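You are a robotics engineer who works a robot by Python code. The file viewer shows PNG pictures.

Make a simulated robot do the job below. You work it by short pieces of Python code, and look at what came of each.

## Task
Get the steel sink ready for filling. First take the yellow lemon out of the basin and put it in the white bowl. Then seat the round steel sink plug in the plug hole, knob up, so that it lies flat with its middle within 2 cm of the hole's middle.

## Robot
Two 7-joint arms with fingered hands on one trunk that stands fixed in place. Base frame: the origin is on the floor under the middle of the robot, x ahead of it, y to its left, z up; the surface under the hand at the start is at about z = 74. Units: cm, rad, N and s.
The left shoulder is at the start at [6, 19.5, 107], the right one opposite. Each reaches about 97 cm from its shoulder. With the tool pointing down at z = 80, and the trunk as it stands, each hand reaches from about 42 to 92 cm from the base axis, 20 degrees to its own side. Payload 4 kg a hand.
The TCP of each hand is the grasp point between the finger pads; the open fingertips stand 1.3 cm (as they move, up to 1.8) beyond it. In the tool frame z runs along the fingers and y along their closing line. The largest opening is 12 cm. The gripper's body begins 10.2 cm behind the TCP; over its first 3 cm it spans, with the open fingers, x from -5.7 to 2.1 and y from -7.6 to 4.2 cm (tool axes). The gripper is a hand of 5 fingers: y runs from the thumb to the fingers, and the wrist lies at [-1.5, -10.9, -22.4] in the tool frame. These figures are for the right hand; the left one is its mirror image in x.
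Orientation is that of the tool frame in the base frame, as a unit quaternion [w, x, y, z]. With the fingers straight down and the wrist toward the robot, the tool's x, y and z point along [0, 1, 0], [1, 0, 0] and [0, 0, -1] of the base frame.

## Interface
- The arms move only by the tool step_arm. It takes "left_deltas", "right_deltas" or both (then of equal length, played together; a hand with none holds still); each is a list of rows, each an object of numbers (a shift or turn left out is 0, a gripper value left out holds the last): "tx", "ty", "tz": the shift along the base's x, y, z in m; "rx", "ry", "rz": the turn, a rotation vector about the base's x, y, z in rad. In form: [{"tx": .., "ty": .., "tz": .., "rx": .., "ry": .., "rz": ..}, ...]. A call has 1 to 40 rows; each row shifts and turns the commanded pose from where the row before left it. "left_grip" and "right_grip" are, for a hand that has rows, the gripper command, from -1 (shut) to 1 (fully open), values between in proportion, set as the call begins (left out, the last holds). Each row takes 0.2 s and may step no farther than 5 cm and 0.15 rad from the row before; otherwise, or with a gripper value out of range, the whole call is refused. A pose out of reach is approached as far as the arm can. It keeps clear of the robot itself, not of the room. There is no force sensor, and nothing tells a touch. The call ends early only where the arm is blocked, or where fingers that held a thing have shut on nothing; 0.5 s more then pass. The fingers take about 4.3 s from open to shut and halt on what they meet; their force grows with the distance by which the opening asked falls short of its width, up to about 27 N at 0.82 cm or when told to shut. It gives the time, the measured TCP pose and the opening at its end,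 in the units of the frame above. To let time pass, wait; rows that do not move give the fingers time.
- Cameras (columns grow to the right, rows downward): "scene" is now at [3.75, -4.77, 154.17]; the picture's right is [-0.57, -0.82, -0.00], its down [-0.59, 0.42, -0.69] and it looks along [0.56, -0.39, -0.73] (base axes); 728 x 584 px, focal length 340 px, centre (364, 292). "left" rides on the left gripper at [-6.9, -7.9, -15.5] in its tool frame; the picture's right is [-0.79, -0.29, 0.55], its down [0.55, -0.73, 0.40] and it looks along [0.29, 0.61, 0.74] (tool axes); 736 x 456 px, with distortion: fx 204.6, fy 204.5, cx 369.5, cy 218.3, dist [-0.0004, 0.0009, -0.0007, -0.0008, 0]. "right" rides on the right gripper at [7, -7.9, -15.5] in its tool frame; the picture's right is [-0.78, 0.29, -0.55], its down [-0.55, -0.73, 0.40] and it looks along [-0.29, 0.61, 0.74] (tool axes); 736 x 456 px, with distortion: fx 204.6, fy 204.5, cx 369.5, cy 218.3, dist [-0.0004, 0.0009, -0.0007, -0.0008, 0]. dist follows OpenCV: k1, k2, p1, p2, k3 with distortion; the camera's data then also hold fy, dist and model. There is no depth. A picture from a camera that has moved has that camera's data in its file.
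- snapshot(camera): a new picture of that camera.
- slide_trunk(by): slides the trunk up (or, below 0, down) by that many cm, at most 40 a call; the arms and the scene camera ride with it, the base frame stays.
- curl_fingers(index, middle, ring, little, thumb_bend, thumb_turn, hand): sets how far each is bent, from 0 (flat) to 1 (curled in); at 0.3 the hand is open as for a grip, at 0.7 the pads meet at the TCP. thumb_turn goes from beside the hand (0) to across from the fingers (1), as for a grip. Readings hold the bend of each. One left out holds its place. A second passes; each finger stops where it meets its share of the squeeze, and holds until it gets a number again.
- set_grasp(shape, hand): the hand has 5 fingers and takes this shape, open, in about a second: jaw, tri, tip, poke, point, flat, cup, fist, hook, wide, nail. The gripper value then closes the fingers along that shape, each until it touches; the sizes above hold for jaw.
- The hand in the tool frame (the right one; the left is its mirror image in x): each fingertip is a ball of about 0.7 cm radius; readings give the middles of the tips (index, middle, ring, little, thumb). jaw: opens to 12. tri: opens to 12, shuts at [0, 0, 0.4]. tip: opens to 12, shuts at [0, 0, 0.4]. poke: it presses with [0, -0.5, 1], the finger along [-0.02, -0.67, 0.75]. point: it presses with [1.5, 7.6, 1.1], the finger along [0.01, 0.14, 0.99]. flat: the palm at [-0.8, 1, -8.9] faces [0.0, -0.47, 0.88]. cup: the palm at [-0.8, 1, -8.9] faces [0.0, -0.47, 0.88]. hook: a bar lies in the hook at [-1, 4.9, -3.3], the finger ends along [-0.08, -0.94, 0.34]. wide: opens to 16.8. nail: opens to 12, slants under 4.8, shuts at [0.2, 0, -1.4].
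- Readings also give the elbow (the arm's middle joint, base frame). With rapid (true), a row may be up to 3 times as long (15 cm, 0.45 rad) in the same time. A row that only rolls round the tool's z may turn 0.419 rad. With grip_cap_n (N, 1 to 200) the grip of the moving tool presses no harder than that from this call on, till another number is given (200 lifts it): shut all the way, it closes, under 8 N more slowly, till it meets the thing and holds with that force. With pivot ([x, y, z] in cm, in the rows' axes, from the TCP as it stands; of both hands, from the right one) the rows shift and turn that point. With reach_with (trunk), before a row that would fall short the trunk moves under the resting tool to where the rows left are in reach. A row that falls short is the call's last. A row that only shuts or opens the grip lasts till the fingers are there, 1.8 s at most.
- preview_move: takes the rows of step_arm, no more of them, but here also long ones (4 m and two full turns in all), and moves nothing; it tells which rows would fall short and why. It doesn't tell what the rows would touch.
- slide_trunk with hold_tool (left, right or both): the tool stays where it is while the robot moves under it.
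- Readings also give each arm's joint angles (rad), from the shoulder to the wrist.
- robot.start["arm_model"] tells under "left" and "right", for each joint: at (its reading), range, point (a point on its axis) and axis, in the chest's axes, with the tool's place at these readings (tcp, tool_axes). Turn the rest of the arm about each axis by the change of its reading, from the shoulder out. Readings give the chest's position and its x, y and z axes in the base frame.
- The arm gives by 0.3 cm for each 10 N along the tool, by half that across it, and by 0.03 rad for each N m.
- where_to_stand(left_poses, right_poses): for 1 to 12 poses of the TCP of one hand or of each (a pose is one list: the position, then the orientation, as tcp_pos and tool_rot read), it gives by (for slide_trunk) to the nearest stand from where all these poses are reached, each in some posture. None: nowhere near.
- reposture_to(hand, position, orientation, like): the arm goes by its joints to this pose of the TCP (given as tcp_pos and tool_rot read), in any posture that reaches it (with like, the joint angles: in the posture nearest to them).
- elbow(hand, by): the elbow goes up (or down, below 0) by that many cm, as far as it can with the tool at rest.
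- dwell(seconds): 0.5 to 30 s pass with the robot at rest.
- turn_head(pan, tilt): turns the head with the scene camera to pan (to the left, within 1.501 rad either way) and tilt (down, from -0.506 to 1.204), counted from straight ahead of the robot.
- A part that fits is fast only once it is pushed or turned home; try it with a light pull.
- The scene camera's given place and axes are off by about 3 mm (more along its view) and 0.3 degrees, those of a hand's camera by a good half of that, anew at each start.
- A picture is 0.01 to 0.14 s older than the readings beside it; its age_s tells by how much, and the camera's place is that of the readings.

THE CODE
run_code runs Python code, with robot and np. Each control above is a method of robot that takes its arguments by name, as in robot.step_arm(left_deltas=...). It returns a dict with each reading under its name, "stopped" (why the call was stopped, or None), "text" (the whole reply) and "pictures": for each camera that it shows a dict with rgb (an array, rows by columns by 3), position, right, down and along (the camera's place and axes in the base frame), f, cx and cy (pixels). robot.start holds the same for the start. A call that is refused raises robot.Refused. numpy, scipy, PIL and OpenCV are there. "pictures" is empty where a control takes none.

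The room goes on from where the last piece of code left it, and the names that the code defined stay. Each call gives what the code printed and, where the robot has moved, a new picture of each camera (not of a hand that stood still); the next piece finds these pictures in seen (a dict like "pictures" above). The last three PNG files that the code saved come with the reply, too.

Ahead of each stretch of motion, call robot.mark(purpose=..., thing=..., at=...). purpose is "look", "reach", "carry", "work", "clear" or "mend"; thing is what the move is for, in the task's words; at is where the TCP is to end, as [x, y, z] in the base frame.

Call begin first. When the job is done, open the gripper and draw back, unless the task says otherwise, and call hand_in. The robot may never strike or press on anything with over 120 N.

Request:
begin()

```text
The code runs in /workdir/runs/start0.
time_s: 0.0
left_tcp_pos: [61.83, -4.32, 124.25]
left_tool_rot: [-0.001, 0.707, 0.707, 0.0]
left_finger_gap: 11.93
left_shape: jaw
left_bend: [0.3, 0.3, 0.3, 0.3, 0.3, 0.97]
left_fingertips: [[-0.64, 6.68, 0.45], [1.1, 6.68, 0.59], [2.73, 6.87, -0.01], [4.26, 6.84, -1.79], [-0.04, -6.72, 0.12]]
left_joint angles: [-0.681, 0.487, 0.091, 1.302, -0.778, 1.162, 0.887]
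left_elbow: [21.2, 17.39, 139.06]
right_tcp_pos: [38.61, -52.04, 124.1]
right_tool_rot: [0.0, 0.707, 0.707, 0.0]
right_finger_gap: 11.96
right_shape: jaw
right_bend: [0.3, 0.3, 0.3, 0.3, 0.3, 0.97]
right_fingertips: [[0.62, 6.67, 0.56], [-1.03, 6.69, 0.43], [-2.87, 6.87, 0.01], [-4.26, 6.82, -1.84], [0.02, -6.72, 0.17]]
right_joint angles: [0.367, -0.262, -0.072, 1.536, -0.009, 1.143, -0.559]
right_elbow: [0.64, -29.77, 140.31]
trunk travel left (down, up): [-49.2, 9.8]
chest position: [0.06, -0.04, 106.94]
chest axes: [[1.0, 0.0, -0.0012], [0.0, 1.0, 0.0011], [0.0012, -0.0011, 1.0]]
head pan, tilt: [-0.609, 0.81]
at 0 s; pictures: scene, right, left
```

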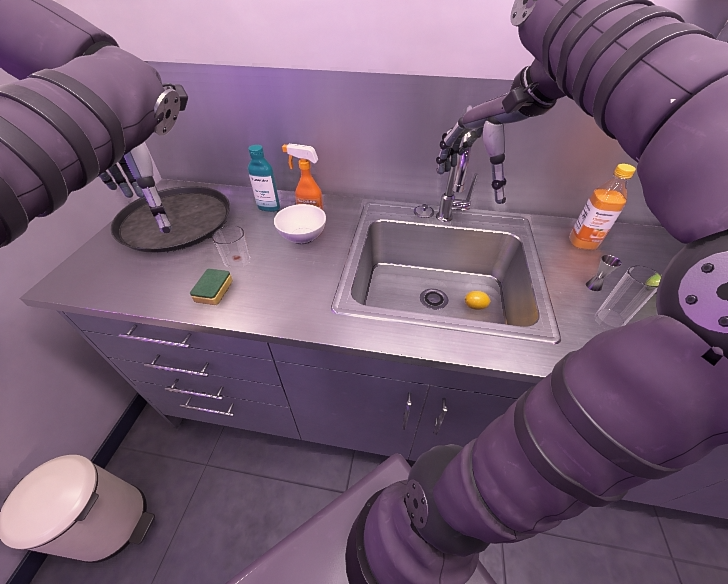

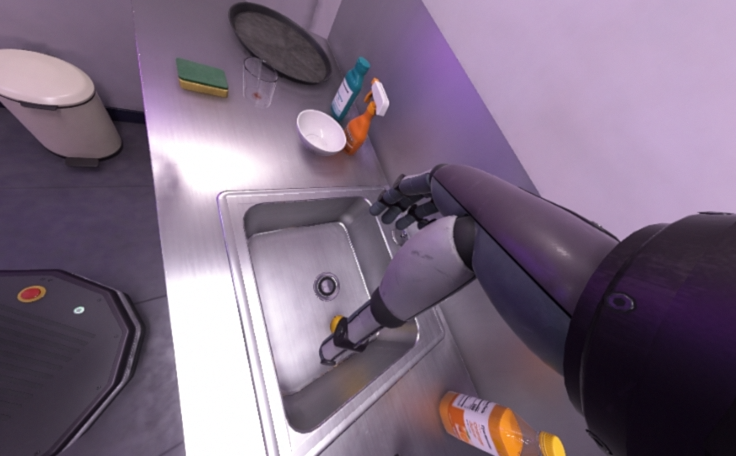

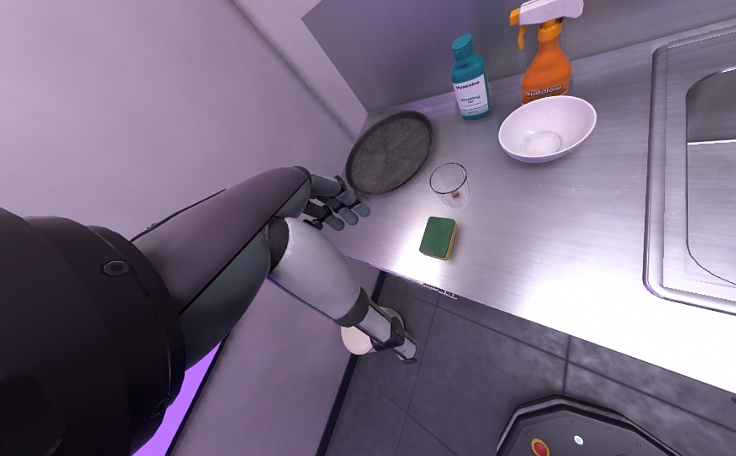

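```python
import cv2, json
from PIL import Image
S=robot.start
print(S.keys())
P=S['pictures']
for k,v in P.items():
    print(k,{a:b for a,b in v.items() if a!='rgb'})
print(S['arm_model'])
def crop(p,box,name,s=5):
    im=Image.fromarray(p['rgb']).crop(box)
    im=im.resize((im.width*s,im.height*s),Image.BICUBIC); im.save(name)
crop(P['scene'],(320,150,580,360),'a.png',4)
crop(P['right'],(200,150,460,456),'b.png',3)
crop(P['scene'],(390,170,490,240),'c.png',10)
```

```text
dict_keys(['stopped', 'text', 'time_s', 'left_tcp_pos', 'left_tool_rot', 'left_finger_gap', 'left_shape', 'left_bend', 'left_fingertips', 'left_joint angles', 'left_elbow', 'right_tcp_pos', 'right_tool_rot', 'right_finger_gap', 'right_shape', 'right_bend', 'right_fingertips', 'right_joint angles', 'right_elbow', 'trunk travel left (down, up)', 'chest position', 'chest axes', 'head pan, tilt', 'pictures', 'arm_model'])
scene {'position': array([  3.75,  -4.77, 154.17]), 'right': array([-5.725e-01, -8.199e-01, -3.000e-04]), 'down': array([-0.595 ,  0.4157, -0.6878]), 'along': array([ 0.564 , -0.3936, -0.7259]), 'f': 339.8, 'cx': 364.0, 'cy': 292.0, 'age_s': 0.043}
right {'position': array([ 30.75, -45.05, 139.49]), 'right': array([ 0.2918, -0.7856,  0.5455]), 'down': array([-0.736 , -0.5487, -0.3965]), 'along': array([ 0.6109, -0.2858, -0.7384]), 'f': 204.6, 'cx': 369.5, 'cy': 218.3, 'fy': 204.5, 'dist': array([-0.0004,  0.0009, -0.0007, -0.0008,  0.    ]), 'model': 'radial', 'age_s': 0.046}
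left {'position': array([ 53.9 , -11.29, 139.64]), 'right': array([-0.2919, -0.7832, -0.549 ]), 'down': array([-0.7361,  0.5505, -0.3939]), 'along': array([ 0.6108,  0.2891, -0.7372]), 'f': 204.6, 'cx': 369.5, 'cy': 218.3, 'fy': 204.5, 'dist': array([-0.0004,  0.0009, -0.0007, -0.0008,  0.    ]), 'model': 'radial', 'age_s': 0.017}
{'left': {'at': [-0.67998, 0.48695, 0.09023, 1.30114, -0.77772, 1.16256, 0.88698], 'range': [[-2.25147, 2.25147], [-1.46608, 2.05949], [-2.56563, 2.56563], [0.03491, 2.56563], [-2.86234, 2.86234], [-2.00713, 2.00713], [-3.00197, 3.00197]], 'point': [[5.89, 13.87, -15.59], [5.87, 19.59, 0.01], [9.71, 19.88, 9.86], [21.02, 17.75, 31.99], [29.65, 10.55, 35.98], [50.55, -2.46, 39.82], [54.77, -2.47, 34.23]], 'axis': [[-0.0011, 0.344, 0.939], [0.6292, 0.7301, -0.2667], [-0.3627, -0.0277, -0.9315], [0.6885, 0.6657, -0.2879], [-0.702, 0.7114, -0.0338], [0.6185, 0.6324, 0.4663], [-0.6028, 0.0012, 0.7979]], 'slides': [False, False, False, False, False, False, False], 'tcp': [61.43, -3.99, 17.46], 'tool_axes': [[0.0, 1.0, -0.0014], [1.0, 0.0, 0.0012], [0.0012, -0.0014, -1.0]]}, 'right': {'at': [0.366, -0.2611, -0.07103, 1.53624, -0.0096, 1.14354, -0.55903], 'range': [[-2.25147, 2.25147], [-1.46608, 2.05949], [-2.56563, 2.56563], [0.03491, 2.56563], [-2.86234, 2.86234], [-2.00713, 2.00713], [-3.00197, 3.00197]], 'point': [[5.89, -13.66, -15.56], [5.87, -19.34, 0.06], [3.31, -21.91, 9.98], [0.63, -29.7, 33.53], [9.4, -36.02, 38.58], [27.47, -53.13, 39.76], [31.69, -53.14, 34.17]], 'axis': [[0.0011, 0.3418, -0.9398], [0.3575, 0.8775, 0.3196], [-0.2422, -0.2434, 0.9392], [0.4207, 0.846, 0.3277], [0.8654, -0.4826, 0.1349], [0.4232, 0.8481, 0.3188], [0.6028, -0.0008, -0.7979]], 'slides': [False, False, False, False, False, False, False], 'tcp': [38.36, -51.65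, 17.4], 'tool_axes': [[0.0, 1.0, -0.0011], [1.0, 0.0, 0.0012], [0.0012, -0.0011, -1.0]]}}
at 0 s; pictures: a.png, b.png, c.png
```

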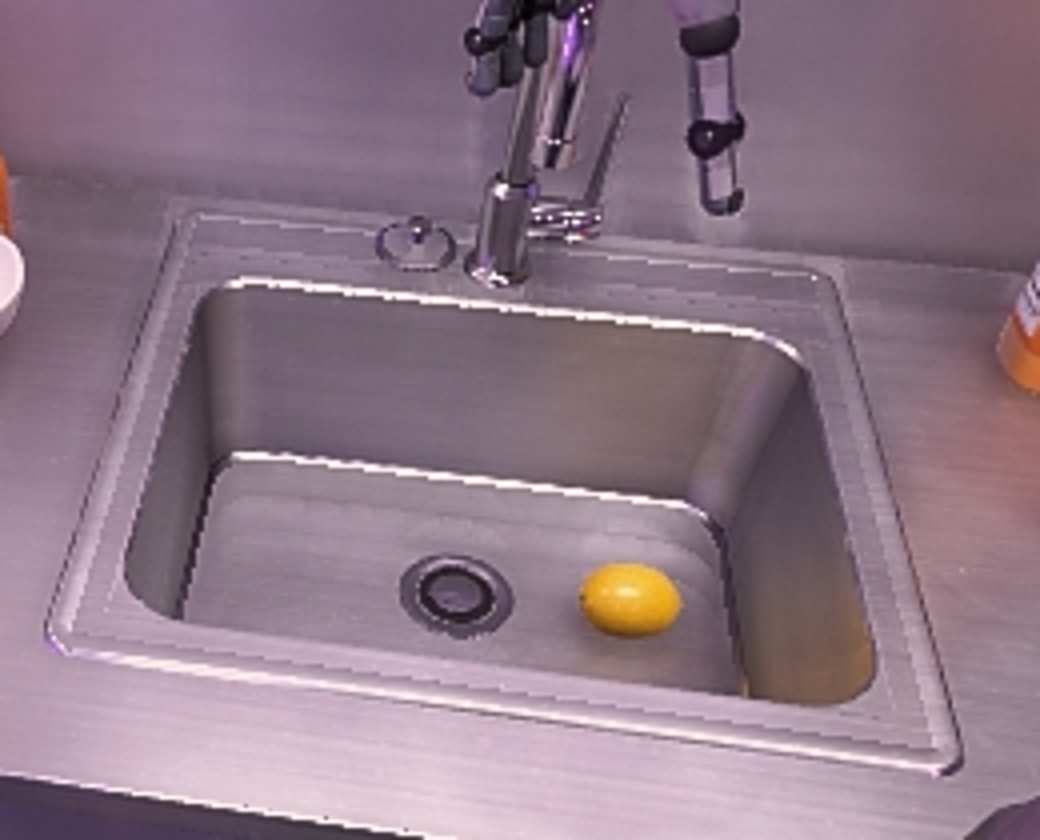

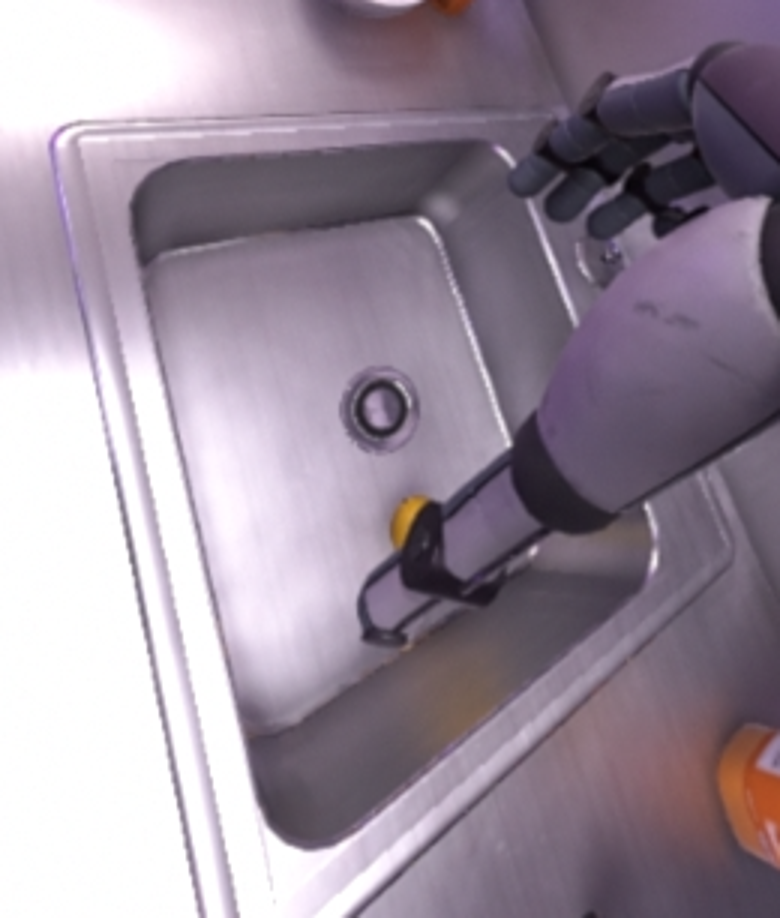

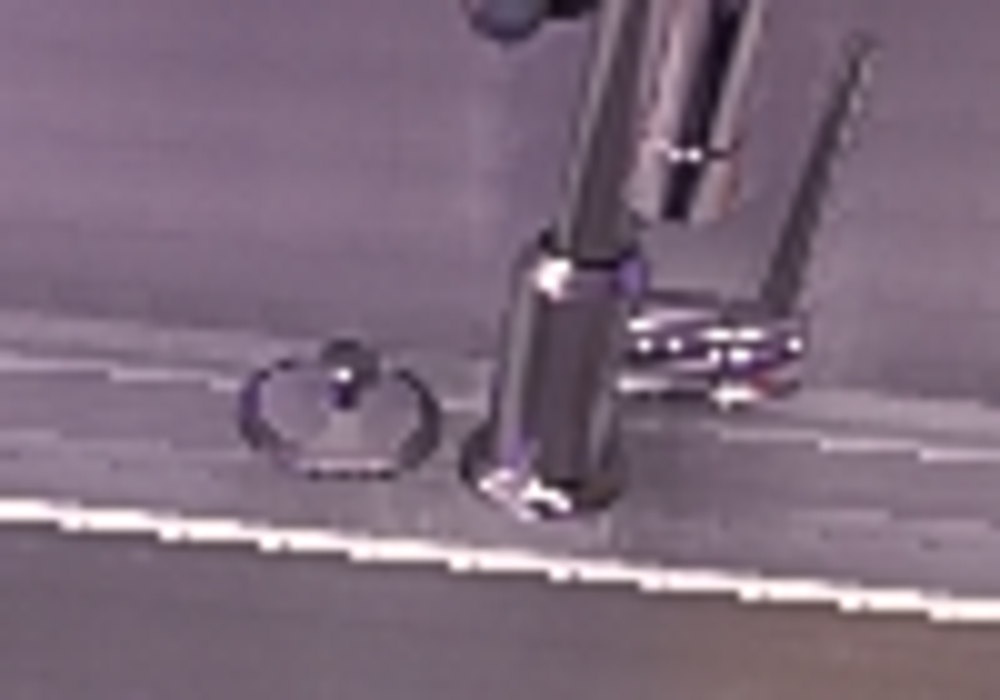

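```python
from scipy.spatial.transform import Rotation as Rot
np.set_printoptions(precision=2,suppress=True,linewidth=160)
def ray(p,u,v):
    fy=p.get('fy',p['f'])
    if 'dist' in p:
        K=np.array([[p['f'],0,p['cx']],[0,fy,p['cy']],[0,0,1.]])
        x,y=cv2.undistortPoints(np.array([[[u,v]]],float),K,np.array(p['dist'],float))[0,0]
    else:
        x=(u-p['cx'])/p['f'];y=(v-p['cy'])/fy
    d=np.array(p['right'])*x+np.array(p['down'])*y+np.array(p['along'])
    return np.array(p['position'],float),d/np.linalg.norm(d)
def onz(p,u,v,z):
    o,d=ray(p,u,v);return o+d*(z-o[2])/d[2]
def tri(*obs):
    A=np.zeros((3,3));b=np.zeros(3);rs=[ray(*o) for o in obs]
    for o,d in rs:
        M=np.eye(3)-np.outer(d,d);A+=M;b+=M@o
    x=np.linalg.solve(A,b)
    return x,[round(float(np.linalg.norm(np.cross(x-o,d))),2) for o,d in rs]
def proj(p,X):
    X=np.atleast_2d(X)-np.array(p['position'])
    z=X@p['along'];x=X@p['right']/z;y=X@p['down']/z
    if 'dist' in p:
        k1,k2,p1,p2,k3=p['dist'];r2=x*x+y*y;f=1+k1*r2+k2*r2*r2
        x,y=x*f+2*p1*x*y+p2*(r2+2*x*x),y*f+p1*(r2+2*y*y)+2*p2*x*y
    return np.c_[p['cx']+p['f']*x,p['cy']+p.get('fy',p['f'])*y]
sc,rc,lc=P['scene'],P['right'],P['left']
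def A(x,y):return (sc,320+x/4,150+y/4)
def B(x,y):return (rc,200+x/3,150+y/3)
print('drain',tri(A(457,595),B(380,409)))
print('front-left outer corner',tri(A(52,645),B(60,130)))
print('back-right outer corner',tri(A(835,272),B(735,560)))
print('plug knob',tri(A(420,227),B(615,250)))
print('floor back-left',tri(A(225,460),B(425,218)))
print('bowl', tri((sc,300,220),(rc,321,131),(lc,547,127)))
print('sponge', tri((sc,211,283),(rc,202,73),(lc,437,237)))
crop(sc,(240,130,370,270),'a.png',7)
crop(rc,(270,50,420,190),'b.png',7)
crop(lc,(440,0,736,330),'c.png',3)
```

```text
drain (array([ 51.28, -65.54,  73.15]), [0.01, 0.01])
front-left outer corner (array([ 52.43, -29.27,  90.61]), [0.23, 0.23])
back-right outer corner (array([  49.22, -101.36,   91.13]), [0.11, 0.11])
plug knob (array([ 73.73, -78.2 ,  91.27]), [0.44, 0.44])
floor back-left (array([ 76.5 , -60.83,  71.66]), [0.12, 0.12])
bowl (array([ 81.76, -36.95,  97.6 ]), [0.24, 0.21, 0.16])
sponge (array([75.43, -7.64, 93.91]), [0.28, 0.33, 0.25])
at 0 s; pictures: a.png, b.png, c.png
```

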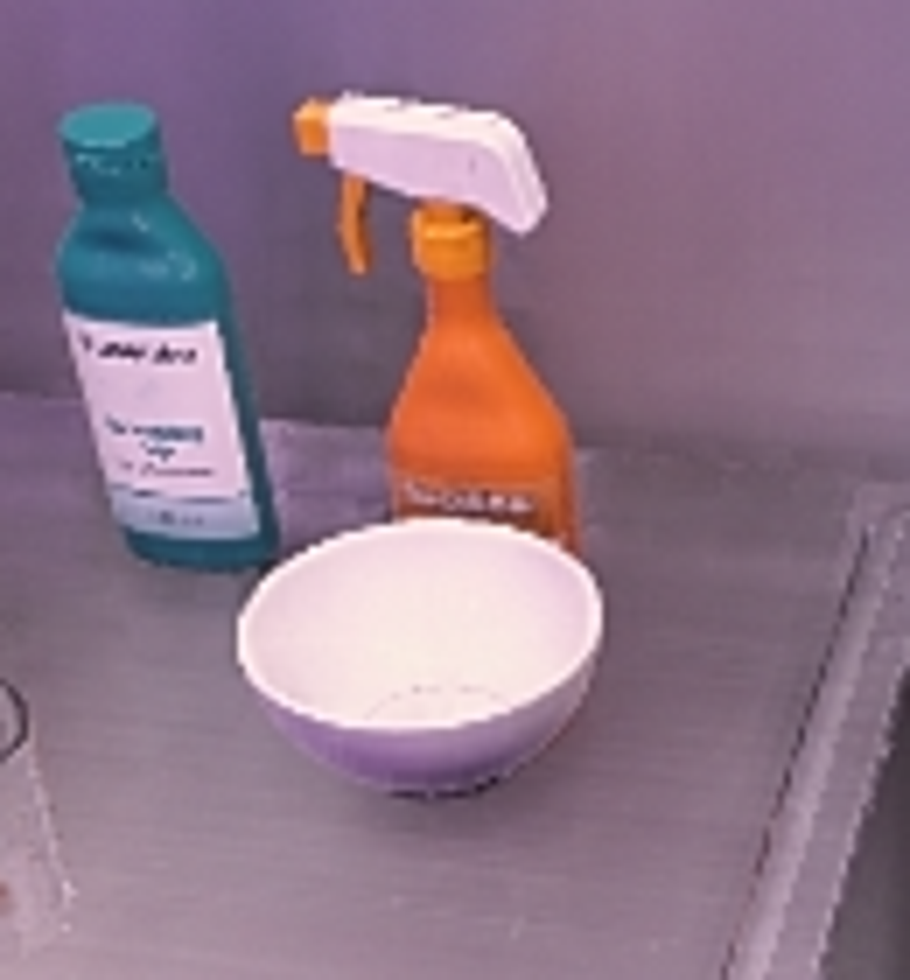

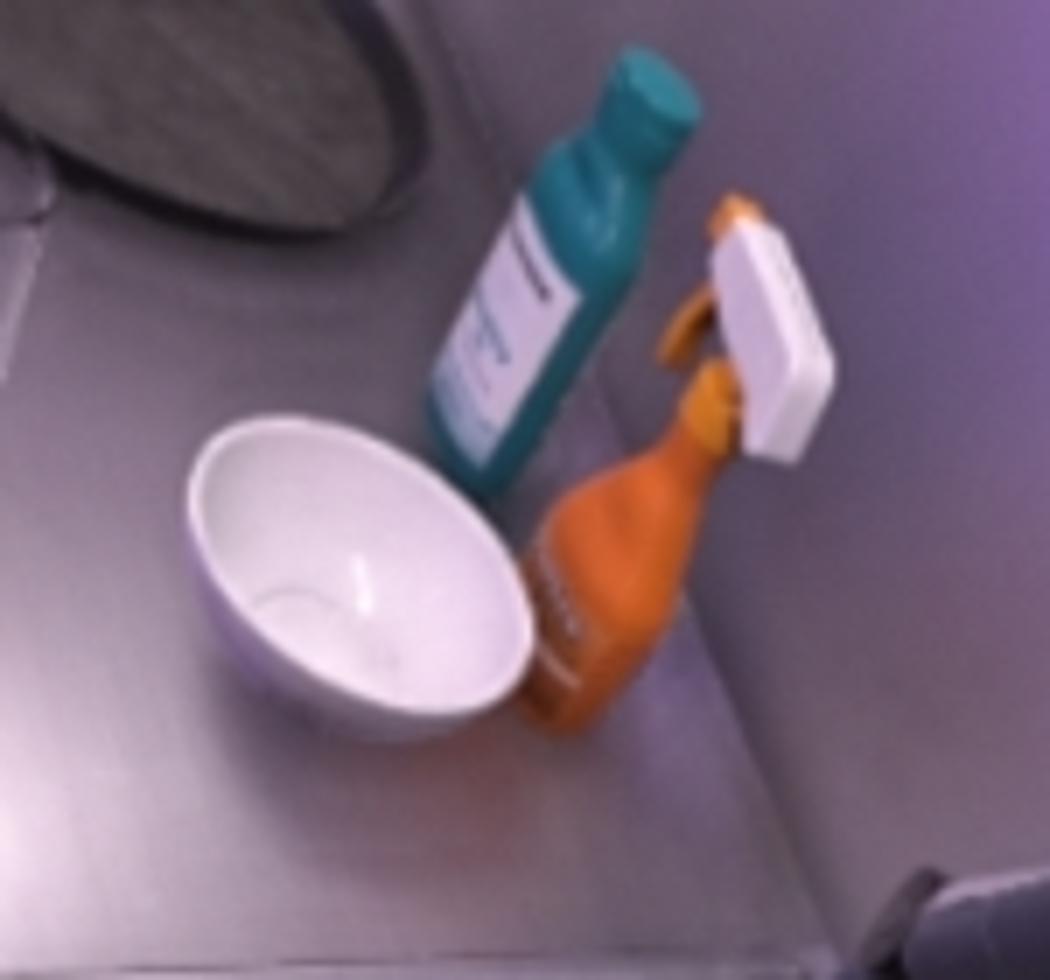

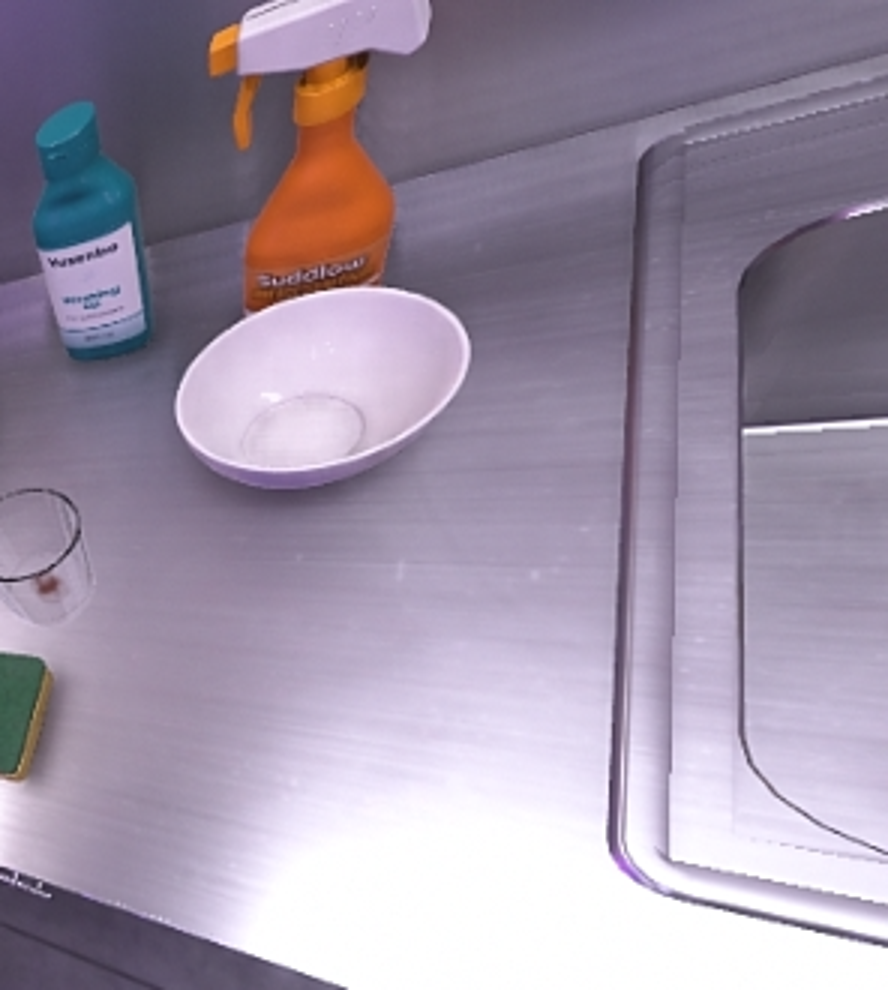

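```python
for n,(x,y) in dict(FL=(52,645),FR=(955,770),BL=(180,208),BR=(835,272)).items(): print(n,onz(*A(x,y),90.7))
a=onz(*A(70,655),90.7);b=onz(*A(940,772),90.7);d=(b-a)/np.linalg.norm(b-a);print(d,np.degrees(np.arctan2(d[1],d[0])))
a=onz(*A(240,283),90.7);b=onz(*A(740,333),90.7);d=(b-a)/np.linalg.norm(b-a);print(d,np.degrees(np.arctan2(d[1],d[0])))
ang=np.radians(-41.0)
F=np.array([np.cos(ang),np.sin(ang),0]);L=np.array([-np.sin(ang),np.cos(ang),0]);U=np.array([0,0,1.])
def W(f,l,z):return F*f+L*l+U*z
def C(X):X=np.asarray(X);return np.stack([X@F,X@L,X@U],-1)
def top(p,z,f0,f1,l0,l1,s=10,grid=5):
    ff,ll=np.meshgrid(np.arange(f1,f0,-1/s),np.arange(l1,l0,-1/s),indexing='ij')
    X=ff.reshape(-1,1)*F+ll.reshape(-1,1)*L+z*U
    uv=proj(p,X).astype(np.float32)-0.5
    im=cv2.remap(p['rgb'],uv[:,0].reshape(ff.shape),uv[:,1].reshape(ff.shape),cv2.INTER_CUBIC)
    ov=im.copy()
    for f in np.arange(np.ceil(f0/grid)*grid,f1,grid):
        y=int(round((f1-f)*s));cv2.line(ov,(0,y),(im.shape[1],y),(0,255,0),1);cv2.putText(im,'%g'%f,(2,y-2),0,.45,(255,255,0));cv2.putText(ov,'%g'%f,(2,y-2),0,.45,(255,255,0))
    for l in np.arange(np.ceil(l0/grid)*grid,l1,grid):
        x=int(round((l1-l)*s));cv2.line(ov,(x,0),(x,im.shape[0]),(0,255,0),1);cv2.putText(im,'%g'%l,(x+2,12),0,.45,(255,255,0));cv2.putText(ov,'%g'%l,(x+2,12),0,.45,(255,255,0))
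    return cv2.addWeighted(im,.7,ov,.3,0)
Image.fromarray(top(sc,90.7,45,120,-65,50)).save('a.png')
Image.fromarray(top(rc,90.7,45,120,-65,50)).save('b.png')
Image.fromarray(np.hstack([top(sc,73.2,55,110,-45,15),top(rc,73.2,55,110,-45,15)])).save('c.png')
```

```text
FL [ 52.09 -29.27  90.7 ]
FR [ 15.05 -66.2   90.7 ]
BL [ 87.79 -63.85  90.7 ]
BR [  49.57 -101.88   90.7 ]
[-0.7  -0.71 -0.  ] -134.75557107439494
[-0.7  -0.71  0.  ] -134.7568129008783
at 0 s; pictures: a.png, b.png, c.png
```

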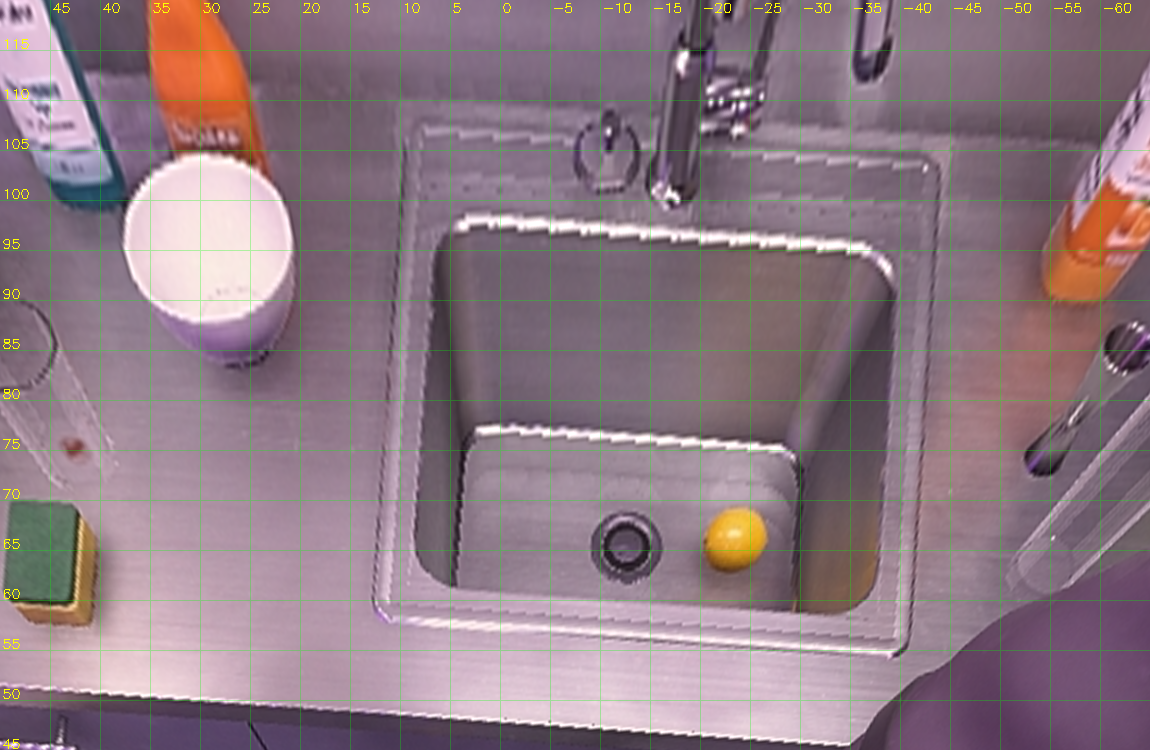

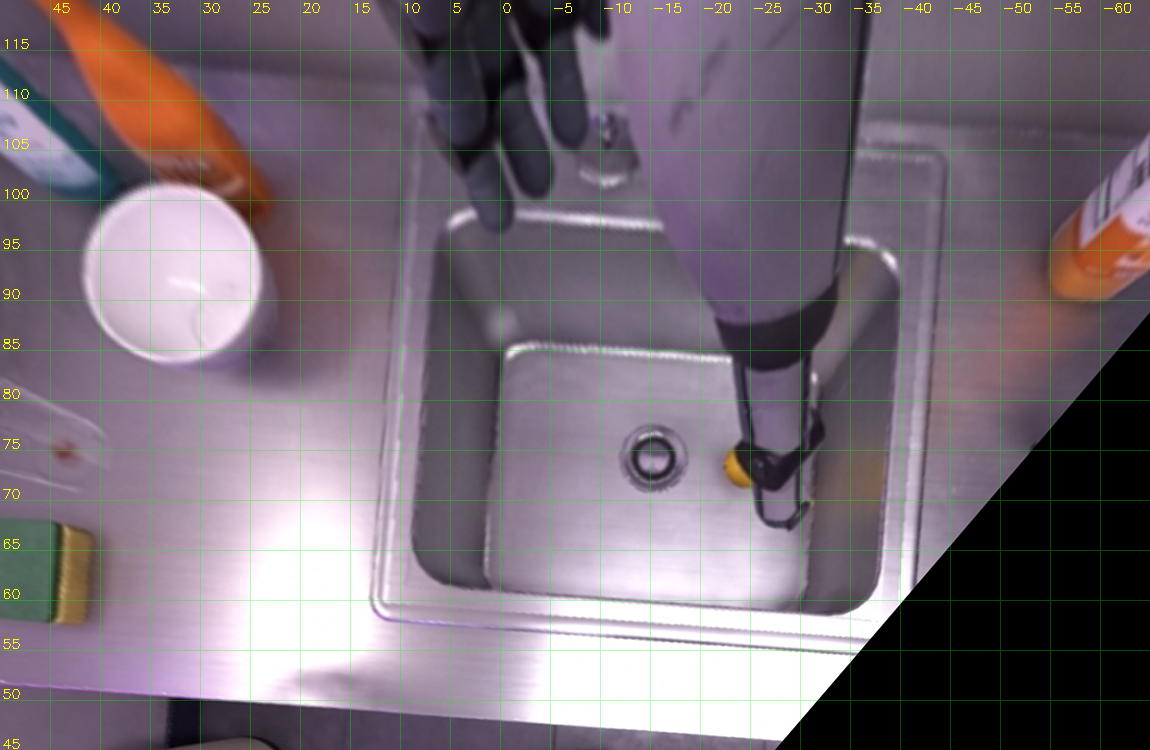

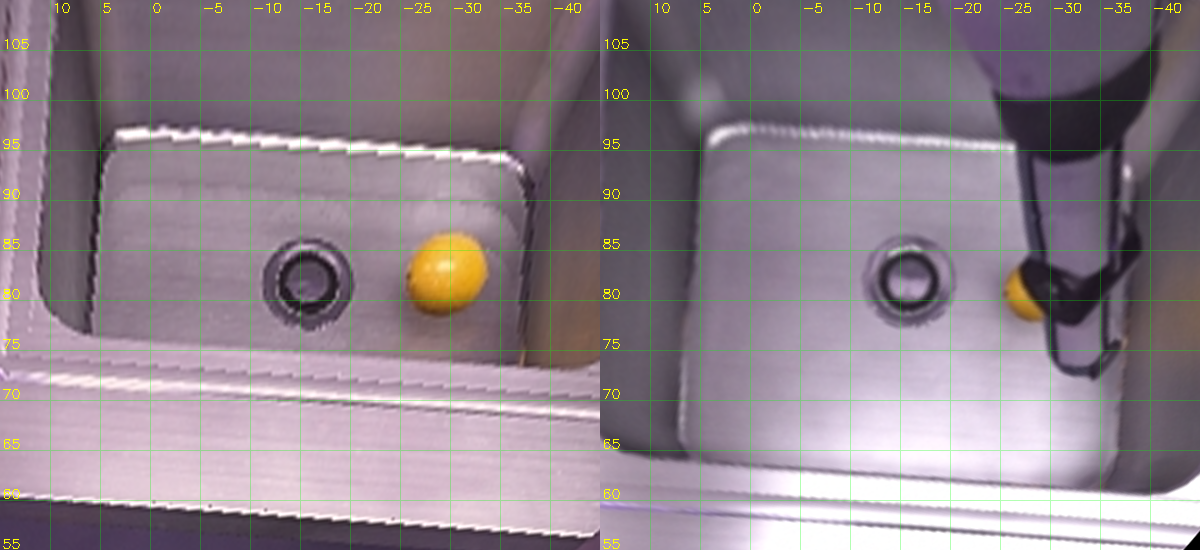

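```python
ang=np.radians(-44.8)
F=np.array([np.cos(ang),np.sin(ang),0]);L=np.array([-np.sin(ang),np.cos(ang),0])
Image.fromarray(top(sc,90.7,45,120,-60,55)).save('a.png')
crop(sc,(400,70,530,240),'b.png',6)
crop(rc,(350,150,480,280),'c.png',8)
for n,X in dict(drain=[51.28,-65.54,73.15],bowl=[81.76,-36.95,97.6],lem=onz(*A(631,600),75.9),rsh=[6,-19.5,107],lsh=[6,19.5,107],rt=S['right_tcp_pos'],lt=S['left_tcp_pos']).items():print(n,C(X),X)
def Cc(x,y):return (sc,390+x/10,170+y/10)
for z in (90.3,90.7,91.2,92):
    print(z,'plug',C(onz(*Cc(340,418),z)),np.linalg.norm(onz(*Cc(240,412),z)-onz(*Cc(440,422),z)),'tap',C(onz(*Cc(545,468),z)))
for z in (105,108,110,112,115,118):
    print(z,'spout end',C(onz(*Cc(680,205),z)),'lever',C(onz(*Cc(862,40),z)))
```

```text
drain [ 82.57 -10.37  73.15] [51.28, -65.54, 73.15]
bowl [84.05 31.39 97.6 ] [81.76, -36.95, 97.6]
lem [ 81.75 -23.37  75.9 ] [ 41.54 -74.19  75.9 ]
rsh [ 18.    -9.61 107.  ] [6, -19.5, 107]
lsh [ -9.48  18.06 107.  ] [6, 19.5, 107]
rt [ 64.07  -9.72 124.1 ] [38.61, -52.04, 124.1]
lt [ 46.92  40.5  124.25] [61.83, -4.32, 124.25]
90.3 plug [105.36  -3.74  90.3 ] 6.62651740604766 tap [103.59 -10.51  90.3 ]
90.7 plug [104.74  -3.73  90.7 ] 6.58501737532245 tap [102.97 -10.45  90.7 ]
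91.2 plug [103.96  -3.7   91.2 ] 6.53314233691594 tap [102.21 -10.37  91.2 ]
92 plug [102.72  -3.66  92.  ] 6.4501422754655175 tap [100.99 -10.25  92.  ]
105 spout end [ 94.68 -11.82 105.  ] lever [105.19 -17.3  105.  ]
108 spout end [ 89.27 -11.14 108.  ] lever [ 99.14 -16.29 108.  ]
110 spout end [ 85.67 -10.69 110.  ] lever [ 95.11 -15.61 110.  ]
112 spout end [ 82.06 -10.24 112.  ] lever [ 91.07 -14.94 112.  ]
115 spout end [ 76.65  -9.57 115.  ] lever [ 85.02 -13.93 115.  ]
118 spout end [ 71.24  -8.89 118.  ] lever [ 78.97 -12.92 118.  ]
at 0 s; pictures: a.png, b.png, c.png
```

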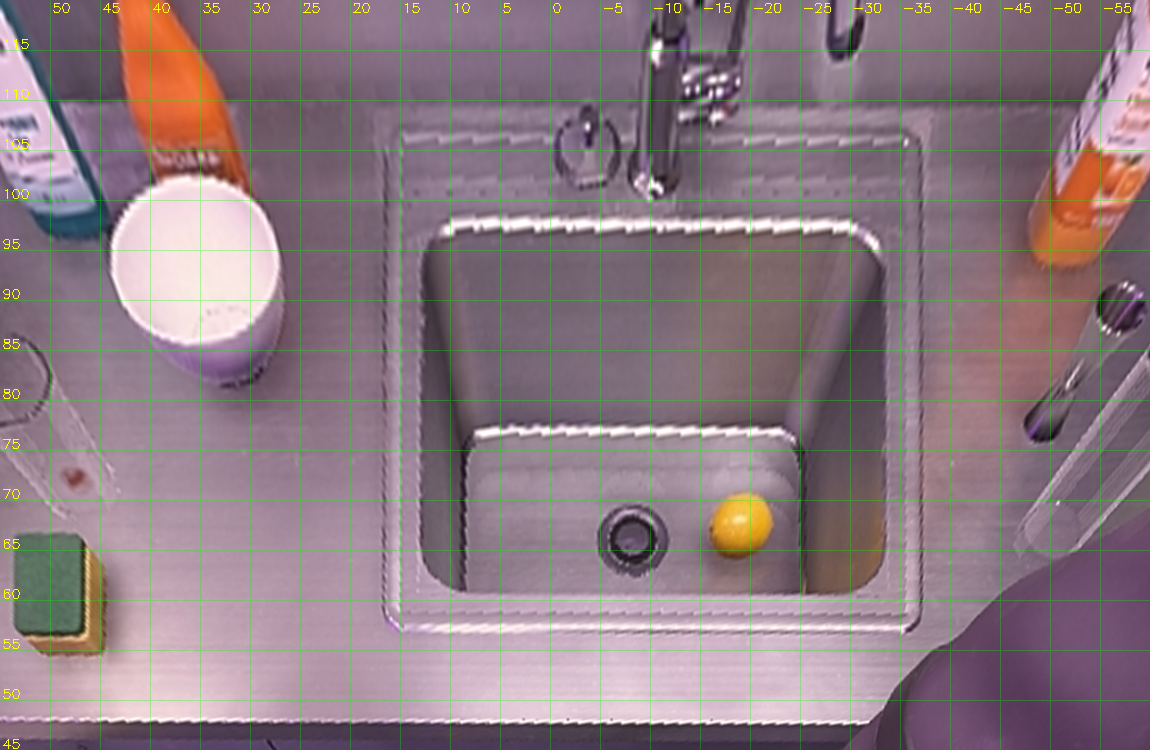

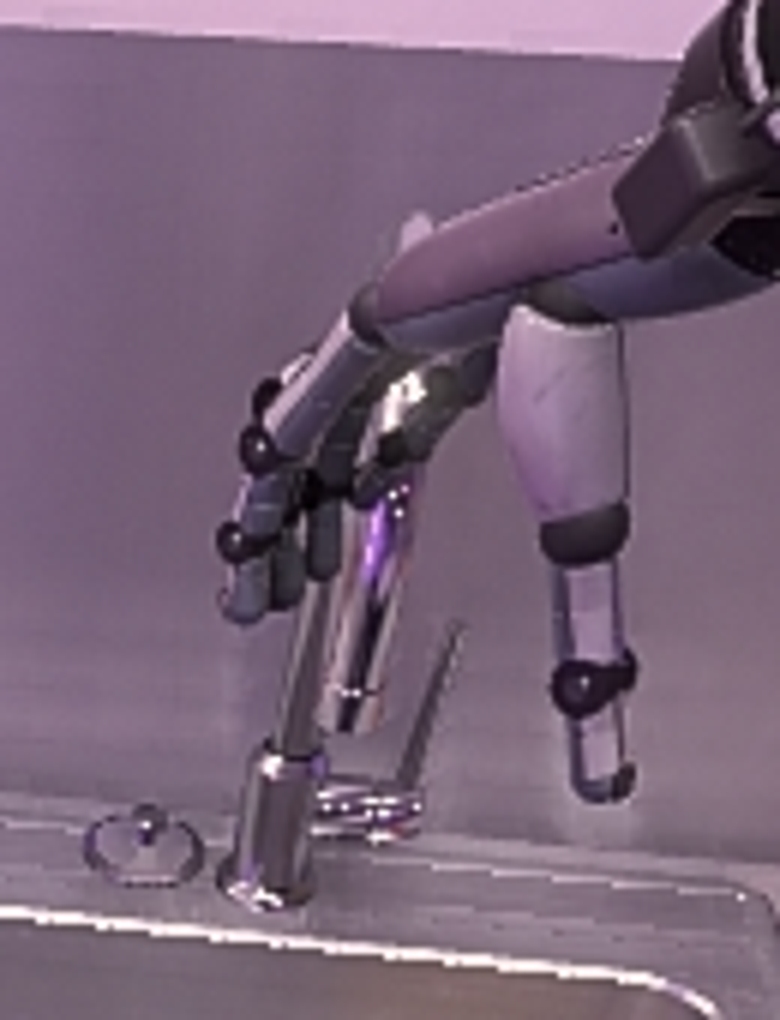

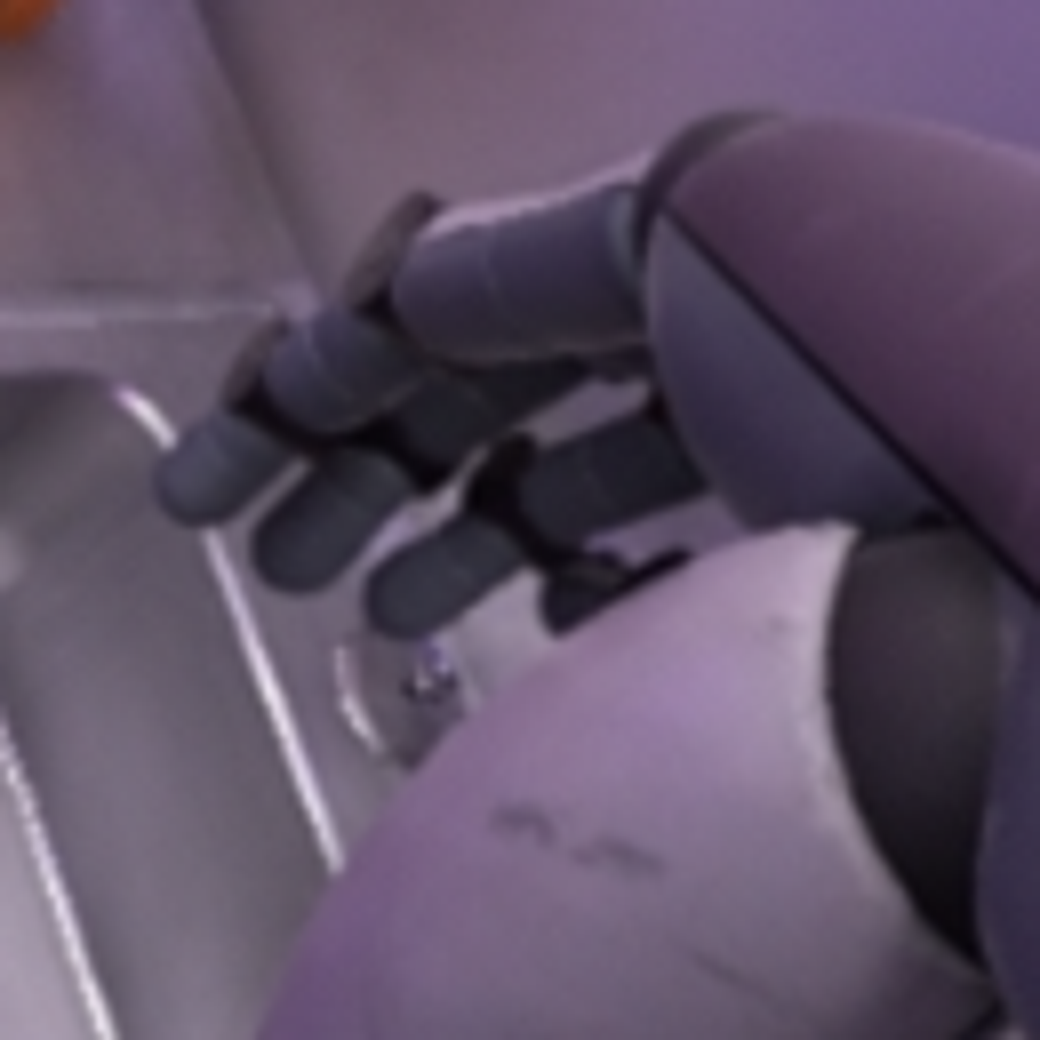

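```python
from scipy.optimize import least_squares
def yellow(p,box,smin=140):
    x0,y0,x1,y1=box;s=6
    im=cv2.resize(p['rgb'][y0:y1,x0:x1],None,fx=s,fy=s,interpolation=cv2.INTER_CUBIC)
    h=cv2.cvtColor(im,cv2.COLOR_RGB2HSV)
    m=((h[...,0]>8)&(h[...,0]<40)&(h[...,1]>smin)).astype(np.uint8)
    c=max(cv2.findContours(m,cv2.RETR_EXTERNAL,cv2.CHAIN_APPROX_NONE)[0],key=cv2.contourArea)
    vis=im.copy();cv2.drawContours(vis,[c],-1,(0,0,255),1)
    return (c[:,0]+.5)/s+[x0,y0],vis
cs,vis=yellow(sc,(455,280,500,320),120)
Image.fromarray(vis).resize((810,720)).save('a.png')
def ell_res(x,p,pts):
    c=W(*x[:3]);a,b,th=x[3:6]
    ax=W(np.sin(th),np.cos(th),0)
    M=np.outer(ax,ax)/a+(np.eye(3)-np.outer(ax,ax))/b
    r=[]
    for u,v in pts:
        o,d=ray(p,u,v);o=M@(o-c);d=M@d;d/=np.linalg.norm(d)
        r.append((np.linalg.norm(np.cross(o,d))-1)*b)
    return np.array(r)
r=least_squares(lambda x:np.r_[ell_res(x,sc,cs[::5]),5*(x[2]-x[4]-73.1)],[81.7,-23.4,76,3.8,2.8,0.1]);print(r.x,np.degrees(r.x[5]),r.fun.std())
# bowl rim
rim=[(sc,240+x/7,130+y/7) for x,y in [(238,632),(602,608),(440,518),(400,729),(300,553),(540,687),(290,706),(550,544)]]+[(rc,270+x/7,50+y/7) for x,y in [(188,495),(280,416),(535,630),(430,716),(430,468),(280,655)]]+[(lc,440+x/3,y/3) for x,y in [(175,408),(470,350),(370,286),(260,472),(250,315),(400,432)]]
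def circ_res(x,obs):return [np.linalg.norm(C(onz(*o,x[2]))[:2]-x[:2])-x[3] for o in obs]
r=least_squares(circ_res,[84,31,97,7.5],args=(rim,));print('rim',r.x,r.fun.std())
for z in (90.5,91,91.5):print(z,C(onz(lc,440+305/3,433/3,z)),np.linalg.norm(onz(lc,440+244/3,445/3,z)-onz(lc,440+365/3,422/3,z)))
AM=S['arm_model']['right']
def fk(q,chest=np.array(S['chest position']),AM=AM):
    R=np.eye(3);t=np.zeros(3);pts=[];axs=[]
    for i in range(7):
        p=np.array(AM['point'][i]);a=np.array(AM['axis'][i]);a/=np.linalg.norm(a)
        pts.append(R@p+t+chest);axs.append(R@a)
        Ri=Rot.from_rotvec(a*(q[i]-AM['at'][i])).as_matrix()
        t=t+R@(p-Ri@p);R=R@Ri
    return R@np.array(AM['tcp'])+t+chest,R@np.array(AM['tool_axes']).T,np.array(pts),np.array(axs)
lo,hi=np.array(AM['range']).T
def ik(p,R,q0,chest=np.array(S['chest position'])):
    def f(q):
        a,b,_,_=fk(q,chest);return np.r_[a-p,30*Rot.from_matrix(b@R.T).as_rotvec(),0.3*(q-q0)]
    r=least_squares(f,np.clip(q0,lo+.02,hi-.02),bounds=(lo+.01,hi-.01));return r.x,np.linalg.norm(r.fun[:6])
R0=np.c_[L,F,-U]
def ori(yaw=0,pitch=0,roll=0):
    # yaw about up (left +), pitch: fingers forward, roll: hand leans left
    return (Rot.from_rotvec(U*np.radians(yaw))*Rot.from_rotvec(-F*np.radians(roll))*Rot.from_rotvec(-L*np.radians(pitch))).as_matrix()@R0
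def q2R(q):return Rot.from_quat([q[1],q[2],q[3],q[0]]).as_matrix()
def R2q(R):x=Rot.from_matrix(R).as_quat();return [x[3],x[0],x[1],x[2]]
q0=np.array(S['right_joint angles'])
for n,p,R in [('lem',W(81.75,-23.4,75.9),ori(0)),('bowl',W(84,31.4,94.5),ori(25)),('bowl',W(84,31.4,104),ori(25)),('bowl',W(84,31.4,104),ori(25,10))]:
    q,e=ik(p,R,q0);print(n,q,e,C(fk(q)[2][[3,5]]))
print(C(ori(0,20,20).T))
```

```text
[ 81.57 -23.27  75.92   3.71   2.82  -0.03] -1.4970156753012502 0.038723332907329565
rim [85.17 32.14 97.21  7.59] 0.24867417313281545
90.5 [85.66 31.84 90.5 ] 7.056393823852582
91 [85.25 31.82 91.  ] 6.984594944895996
91.5 [84.85 31.8  91.5 ] 6.912796065939427
lem [ 0.85  0.66 -0.14  1.51  0.26  0.07 -0.48] 0.00624595350081665 [[ 47.61 -17.26 124.63]
 [ 70.89 -24.9   98.28]]
bowl [-0.09  0.97 -0.4   0.93 -0.25  0.61  0.36] 0.009175221512621857 [[ 43.04   9.08 123.53]
 [ 74.79  25.43 116.87]]
bowl [-0.06  0.91 -0.26  0.75 -0.36  0.85  0.35] 0.012575895495564312 [[ 43.05   7.64 125.  ]
 [ 74.78  25.43 126.37]]
bowl [-0.27  0.83 -0.59  1.08 -0.2   0.48  0.38] 0.011963037884007606 [[ 39.03   8.26 129.11]
 [ 71.43  23.86 124.15]]
[[-0.    0.94 -0.34]
 [ 0.94  0.12  0.32]
 [ 0.34 -0.32 -0.88]]
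at 0 s; pictures: a.png
```

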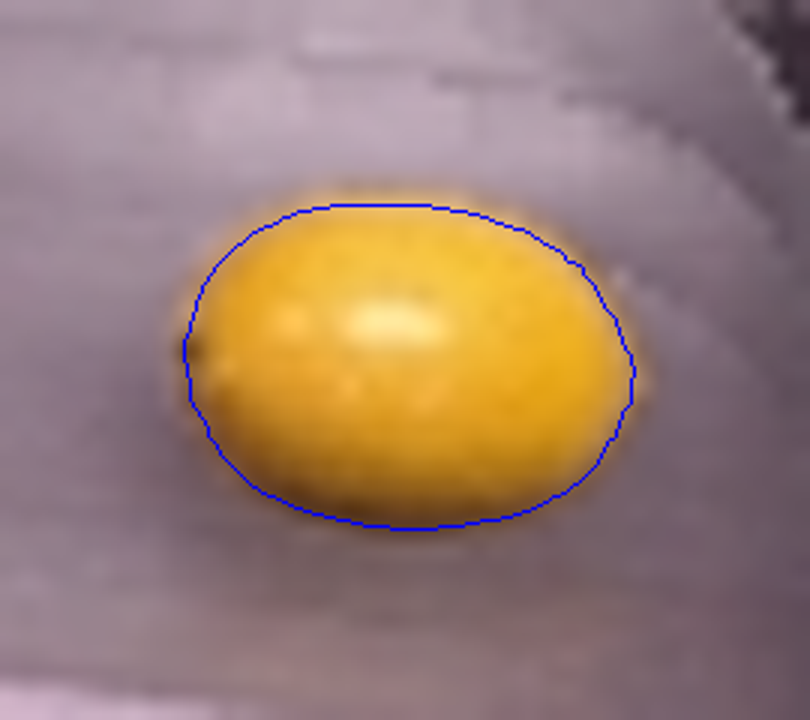

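```python
from scipy.interpolate import PchipInterpolator
from scipy.spatial.transform import RotationSpline, Slerp
cmd={'p':np.array(S['right_tcp_pos'],float),'R':q2R(S['right_tool_rot'])}
last=S
def plan(wps,step=3.5,rstep=0.11,start=None,ease=True):
    st=start or (cmd['p'],cmd['R'])
    ps=np.array([st[0]]+[w[0] for w in wps]);Rs=Rot.from_matrix([st[1]]+[w[1] for w in wps])
    seg=np.maximum(np.linalg.norm(np.diff(ps,axis=0),axis=1)/step,(Rs[1:]*Rs[:-1].inv()).magnitude()/rstep)+1e-6
    s=np.r_[0,np.cumsum(seg)]
    fp=PchipInterpolator(s,C(ps));rv=(Rs*Rs[0].inv()).as_rotvec();fr=PchipInterpolator(s,rv)
    n=int(np.ceil(s[-1]))+(2 if ease else 0)
    w=np.ones(n)
    if ease and n>=4:w[[0,-1]]=.35;w[[1,-2]]=.75
    t=np.r_[0,np.cumsum(w)]/w.sum()*s[-1]
    return [(W(*fp(x)),(Rot.from_rotvec(fr(x))*Rs[0]).as_matrix()) for x in t]
def rows_of(path):
    out=[]
    for (p0,Ra),(p1,Rb) in zip(path[:-1],path[1:]):
        d=(p1-p0)/100;r=Rot.from_matrix(Rb@Ra.T).as_rotvec()
        out.append(dict(tx=float(d[0]),ty=float(d[1]),tz=float(d[2]),rx=float(r[0]),ry=float(r[1]),rz=float(r[2])))
    return out
def show(r):
    global last;last=r
    print('t',r['time_s'],'stopped',r['stopped'],'tcp',C(r['right_tcp_pos']),'cmd',C(cmd['p']),'roterr',round(Rot.from_matrix(q2R(r['right_tool_rot'])@cmd['R'].T).magnitude(),3),'gap',r['right_finger_gap'])
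    print(' q',r['right_joint angles'],'elbow',C(r['right_elbow']),'chest',r['chest position']);print(' bend',r['right_bend'],'tips',r['right_fingertips'])
def play(path,**k):
    r=robot.step_arm(right_deltas=rows_of(path),**k)
    if r['stopped']:cmd['p']=np.array(r['right_tcp_pos']);cmd['R']=q2R(r['right_tool_rot']);print(r['text'])
    else:cmd['p'],cmd['R']=path[-1]
    show(r);return r
def gv(cm):return cm/6-1
path=plan([(W(68,-18.5,110),ori(22)),(W(77,-22.6,95),ori(3)),(W(81.3,-22.8,85),ori(0))])
pv=robot.preview_move(right_deltas=rows_of(path+plan([(W(81.6,-22.8,75.9),ori(0))],start=path[-1])[1:]));print(pv['text'])
```

```text
every row is in reach
right fingertips at the last pose, as now bent (base frame): [[46.9, -77.7, 75.5], [45.7, -78.9, 75.5], [44.6, -80.2, 76.0], [43.6, -81.3, 77.8], [37.0, -68.7, 75.8]]
at 0 s; pictures: scene
```

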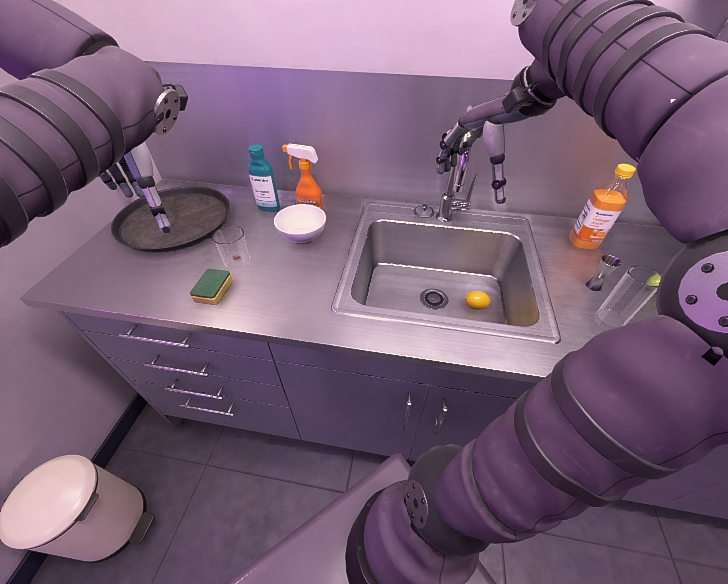

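```python
robot.mark(purpose='reach',thing='yellow lemon',at=W(81.6,-22.8,75.9).tolist())
r=play(path,right_grip=gv(9))
```

```text
t 4.5 stopped None tcp [ 80.92 -22.73  85.12] cmd [ 81.3 -22.8  85. ] roterr 0.004 gap 8.99
 q [0.731, 0.449, -0.222, 1.651, -0.01, 0.131, -0.178] elbow [ 43.54 -16.21 131.02] chest [0.15, -0.08, 106.87]
 bend [0.4, 0.4, 0.4, 0.4, 0.4, 0.99] tips [[0.59, 5.19, 0.49], [-1.13, 5.23, 0.47], [-2.72, 5.32, 0.0], [-4.16, 5.51, -1.51], [0.0, -5.28, 0.43]]
at 4 s; pictures: scene, right
```

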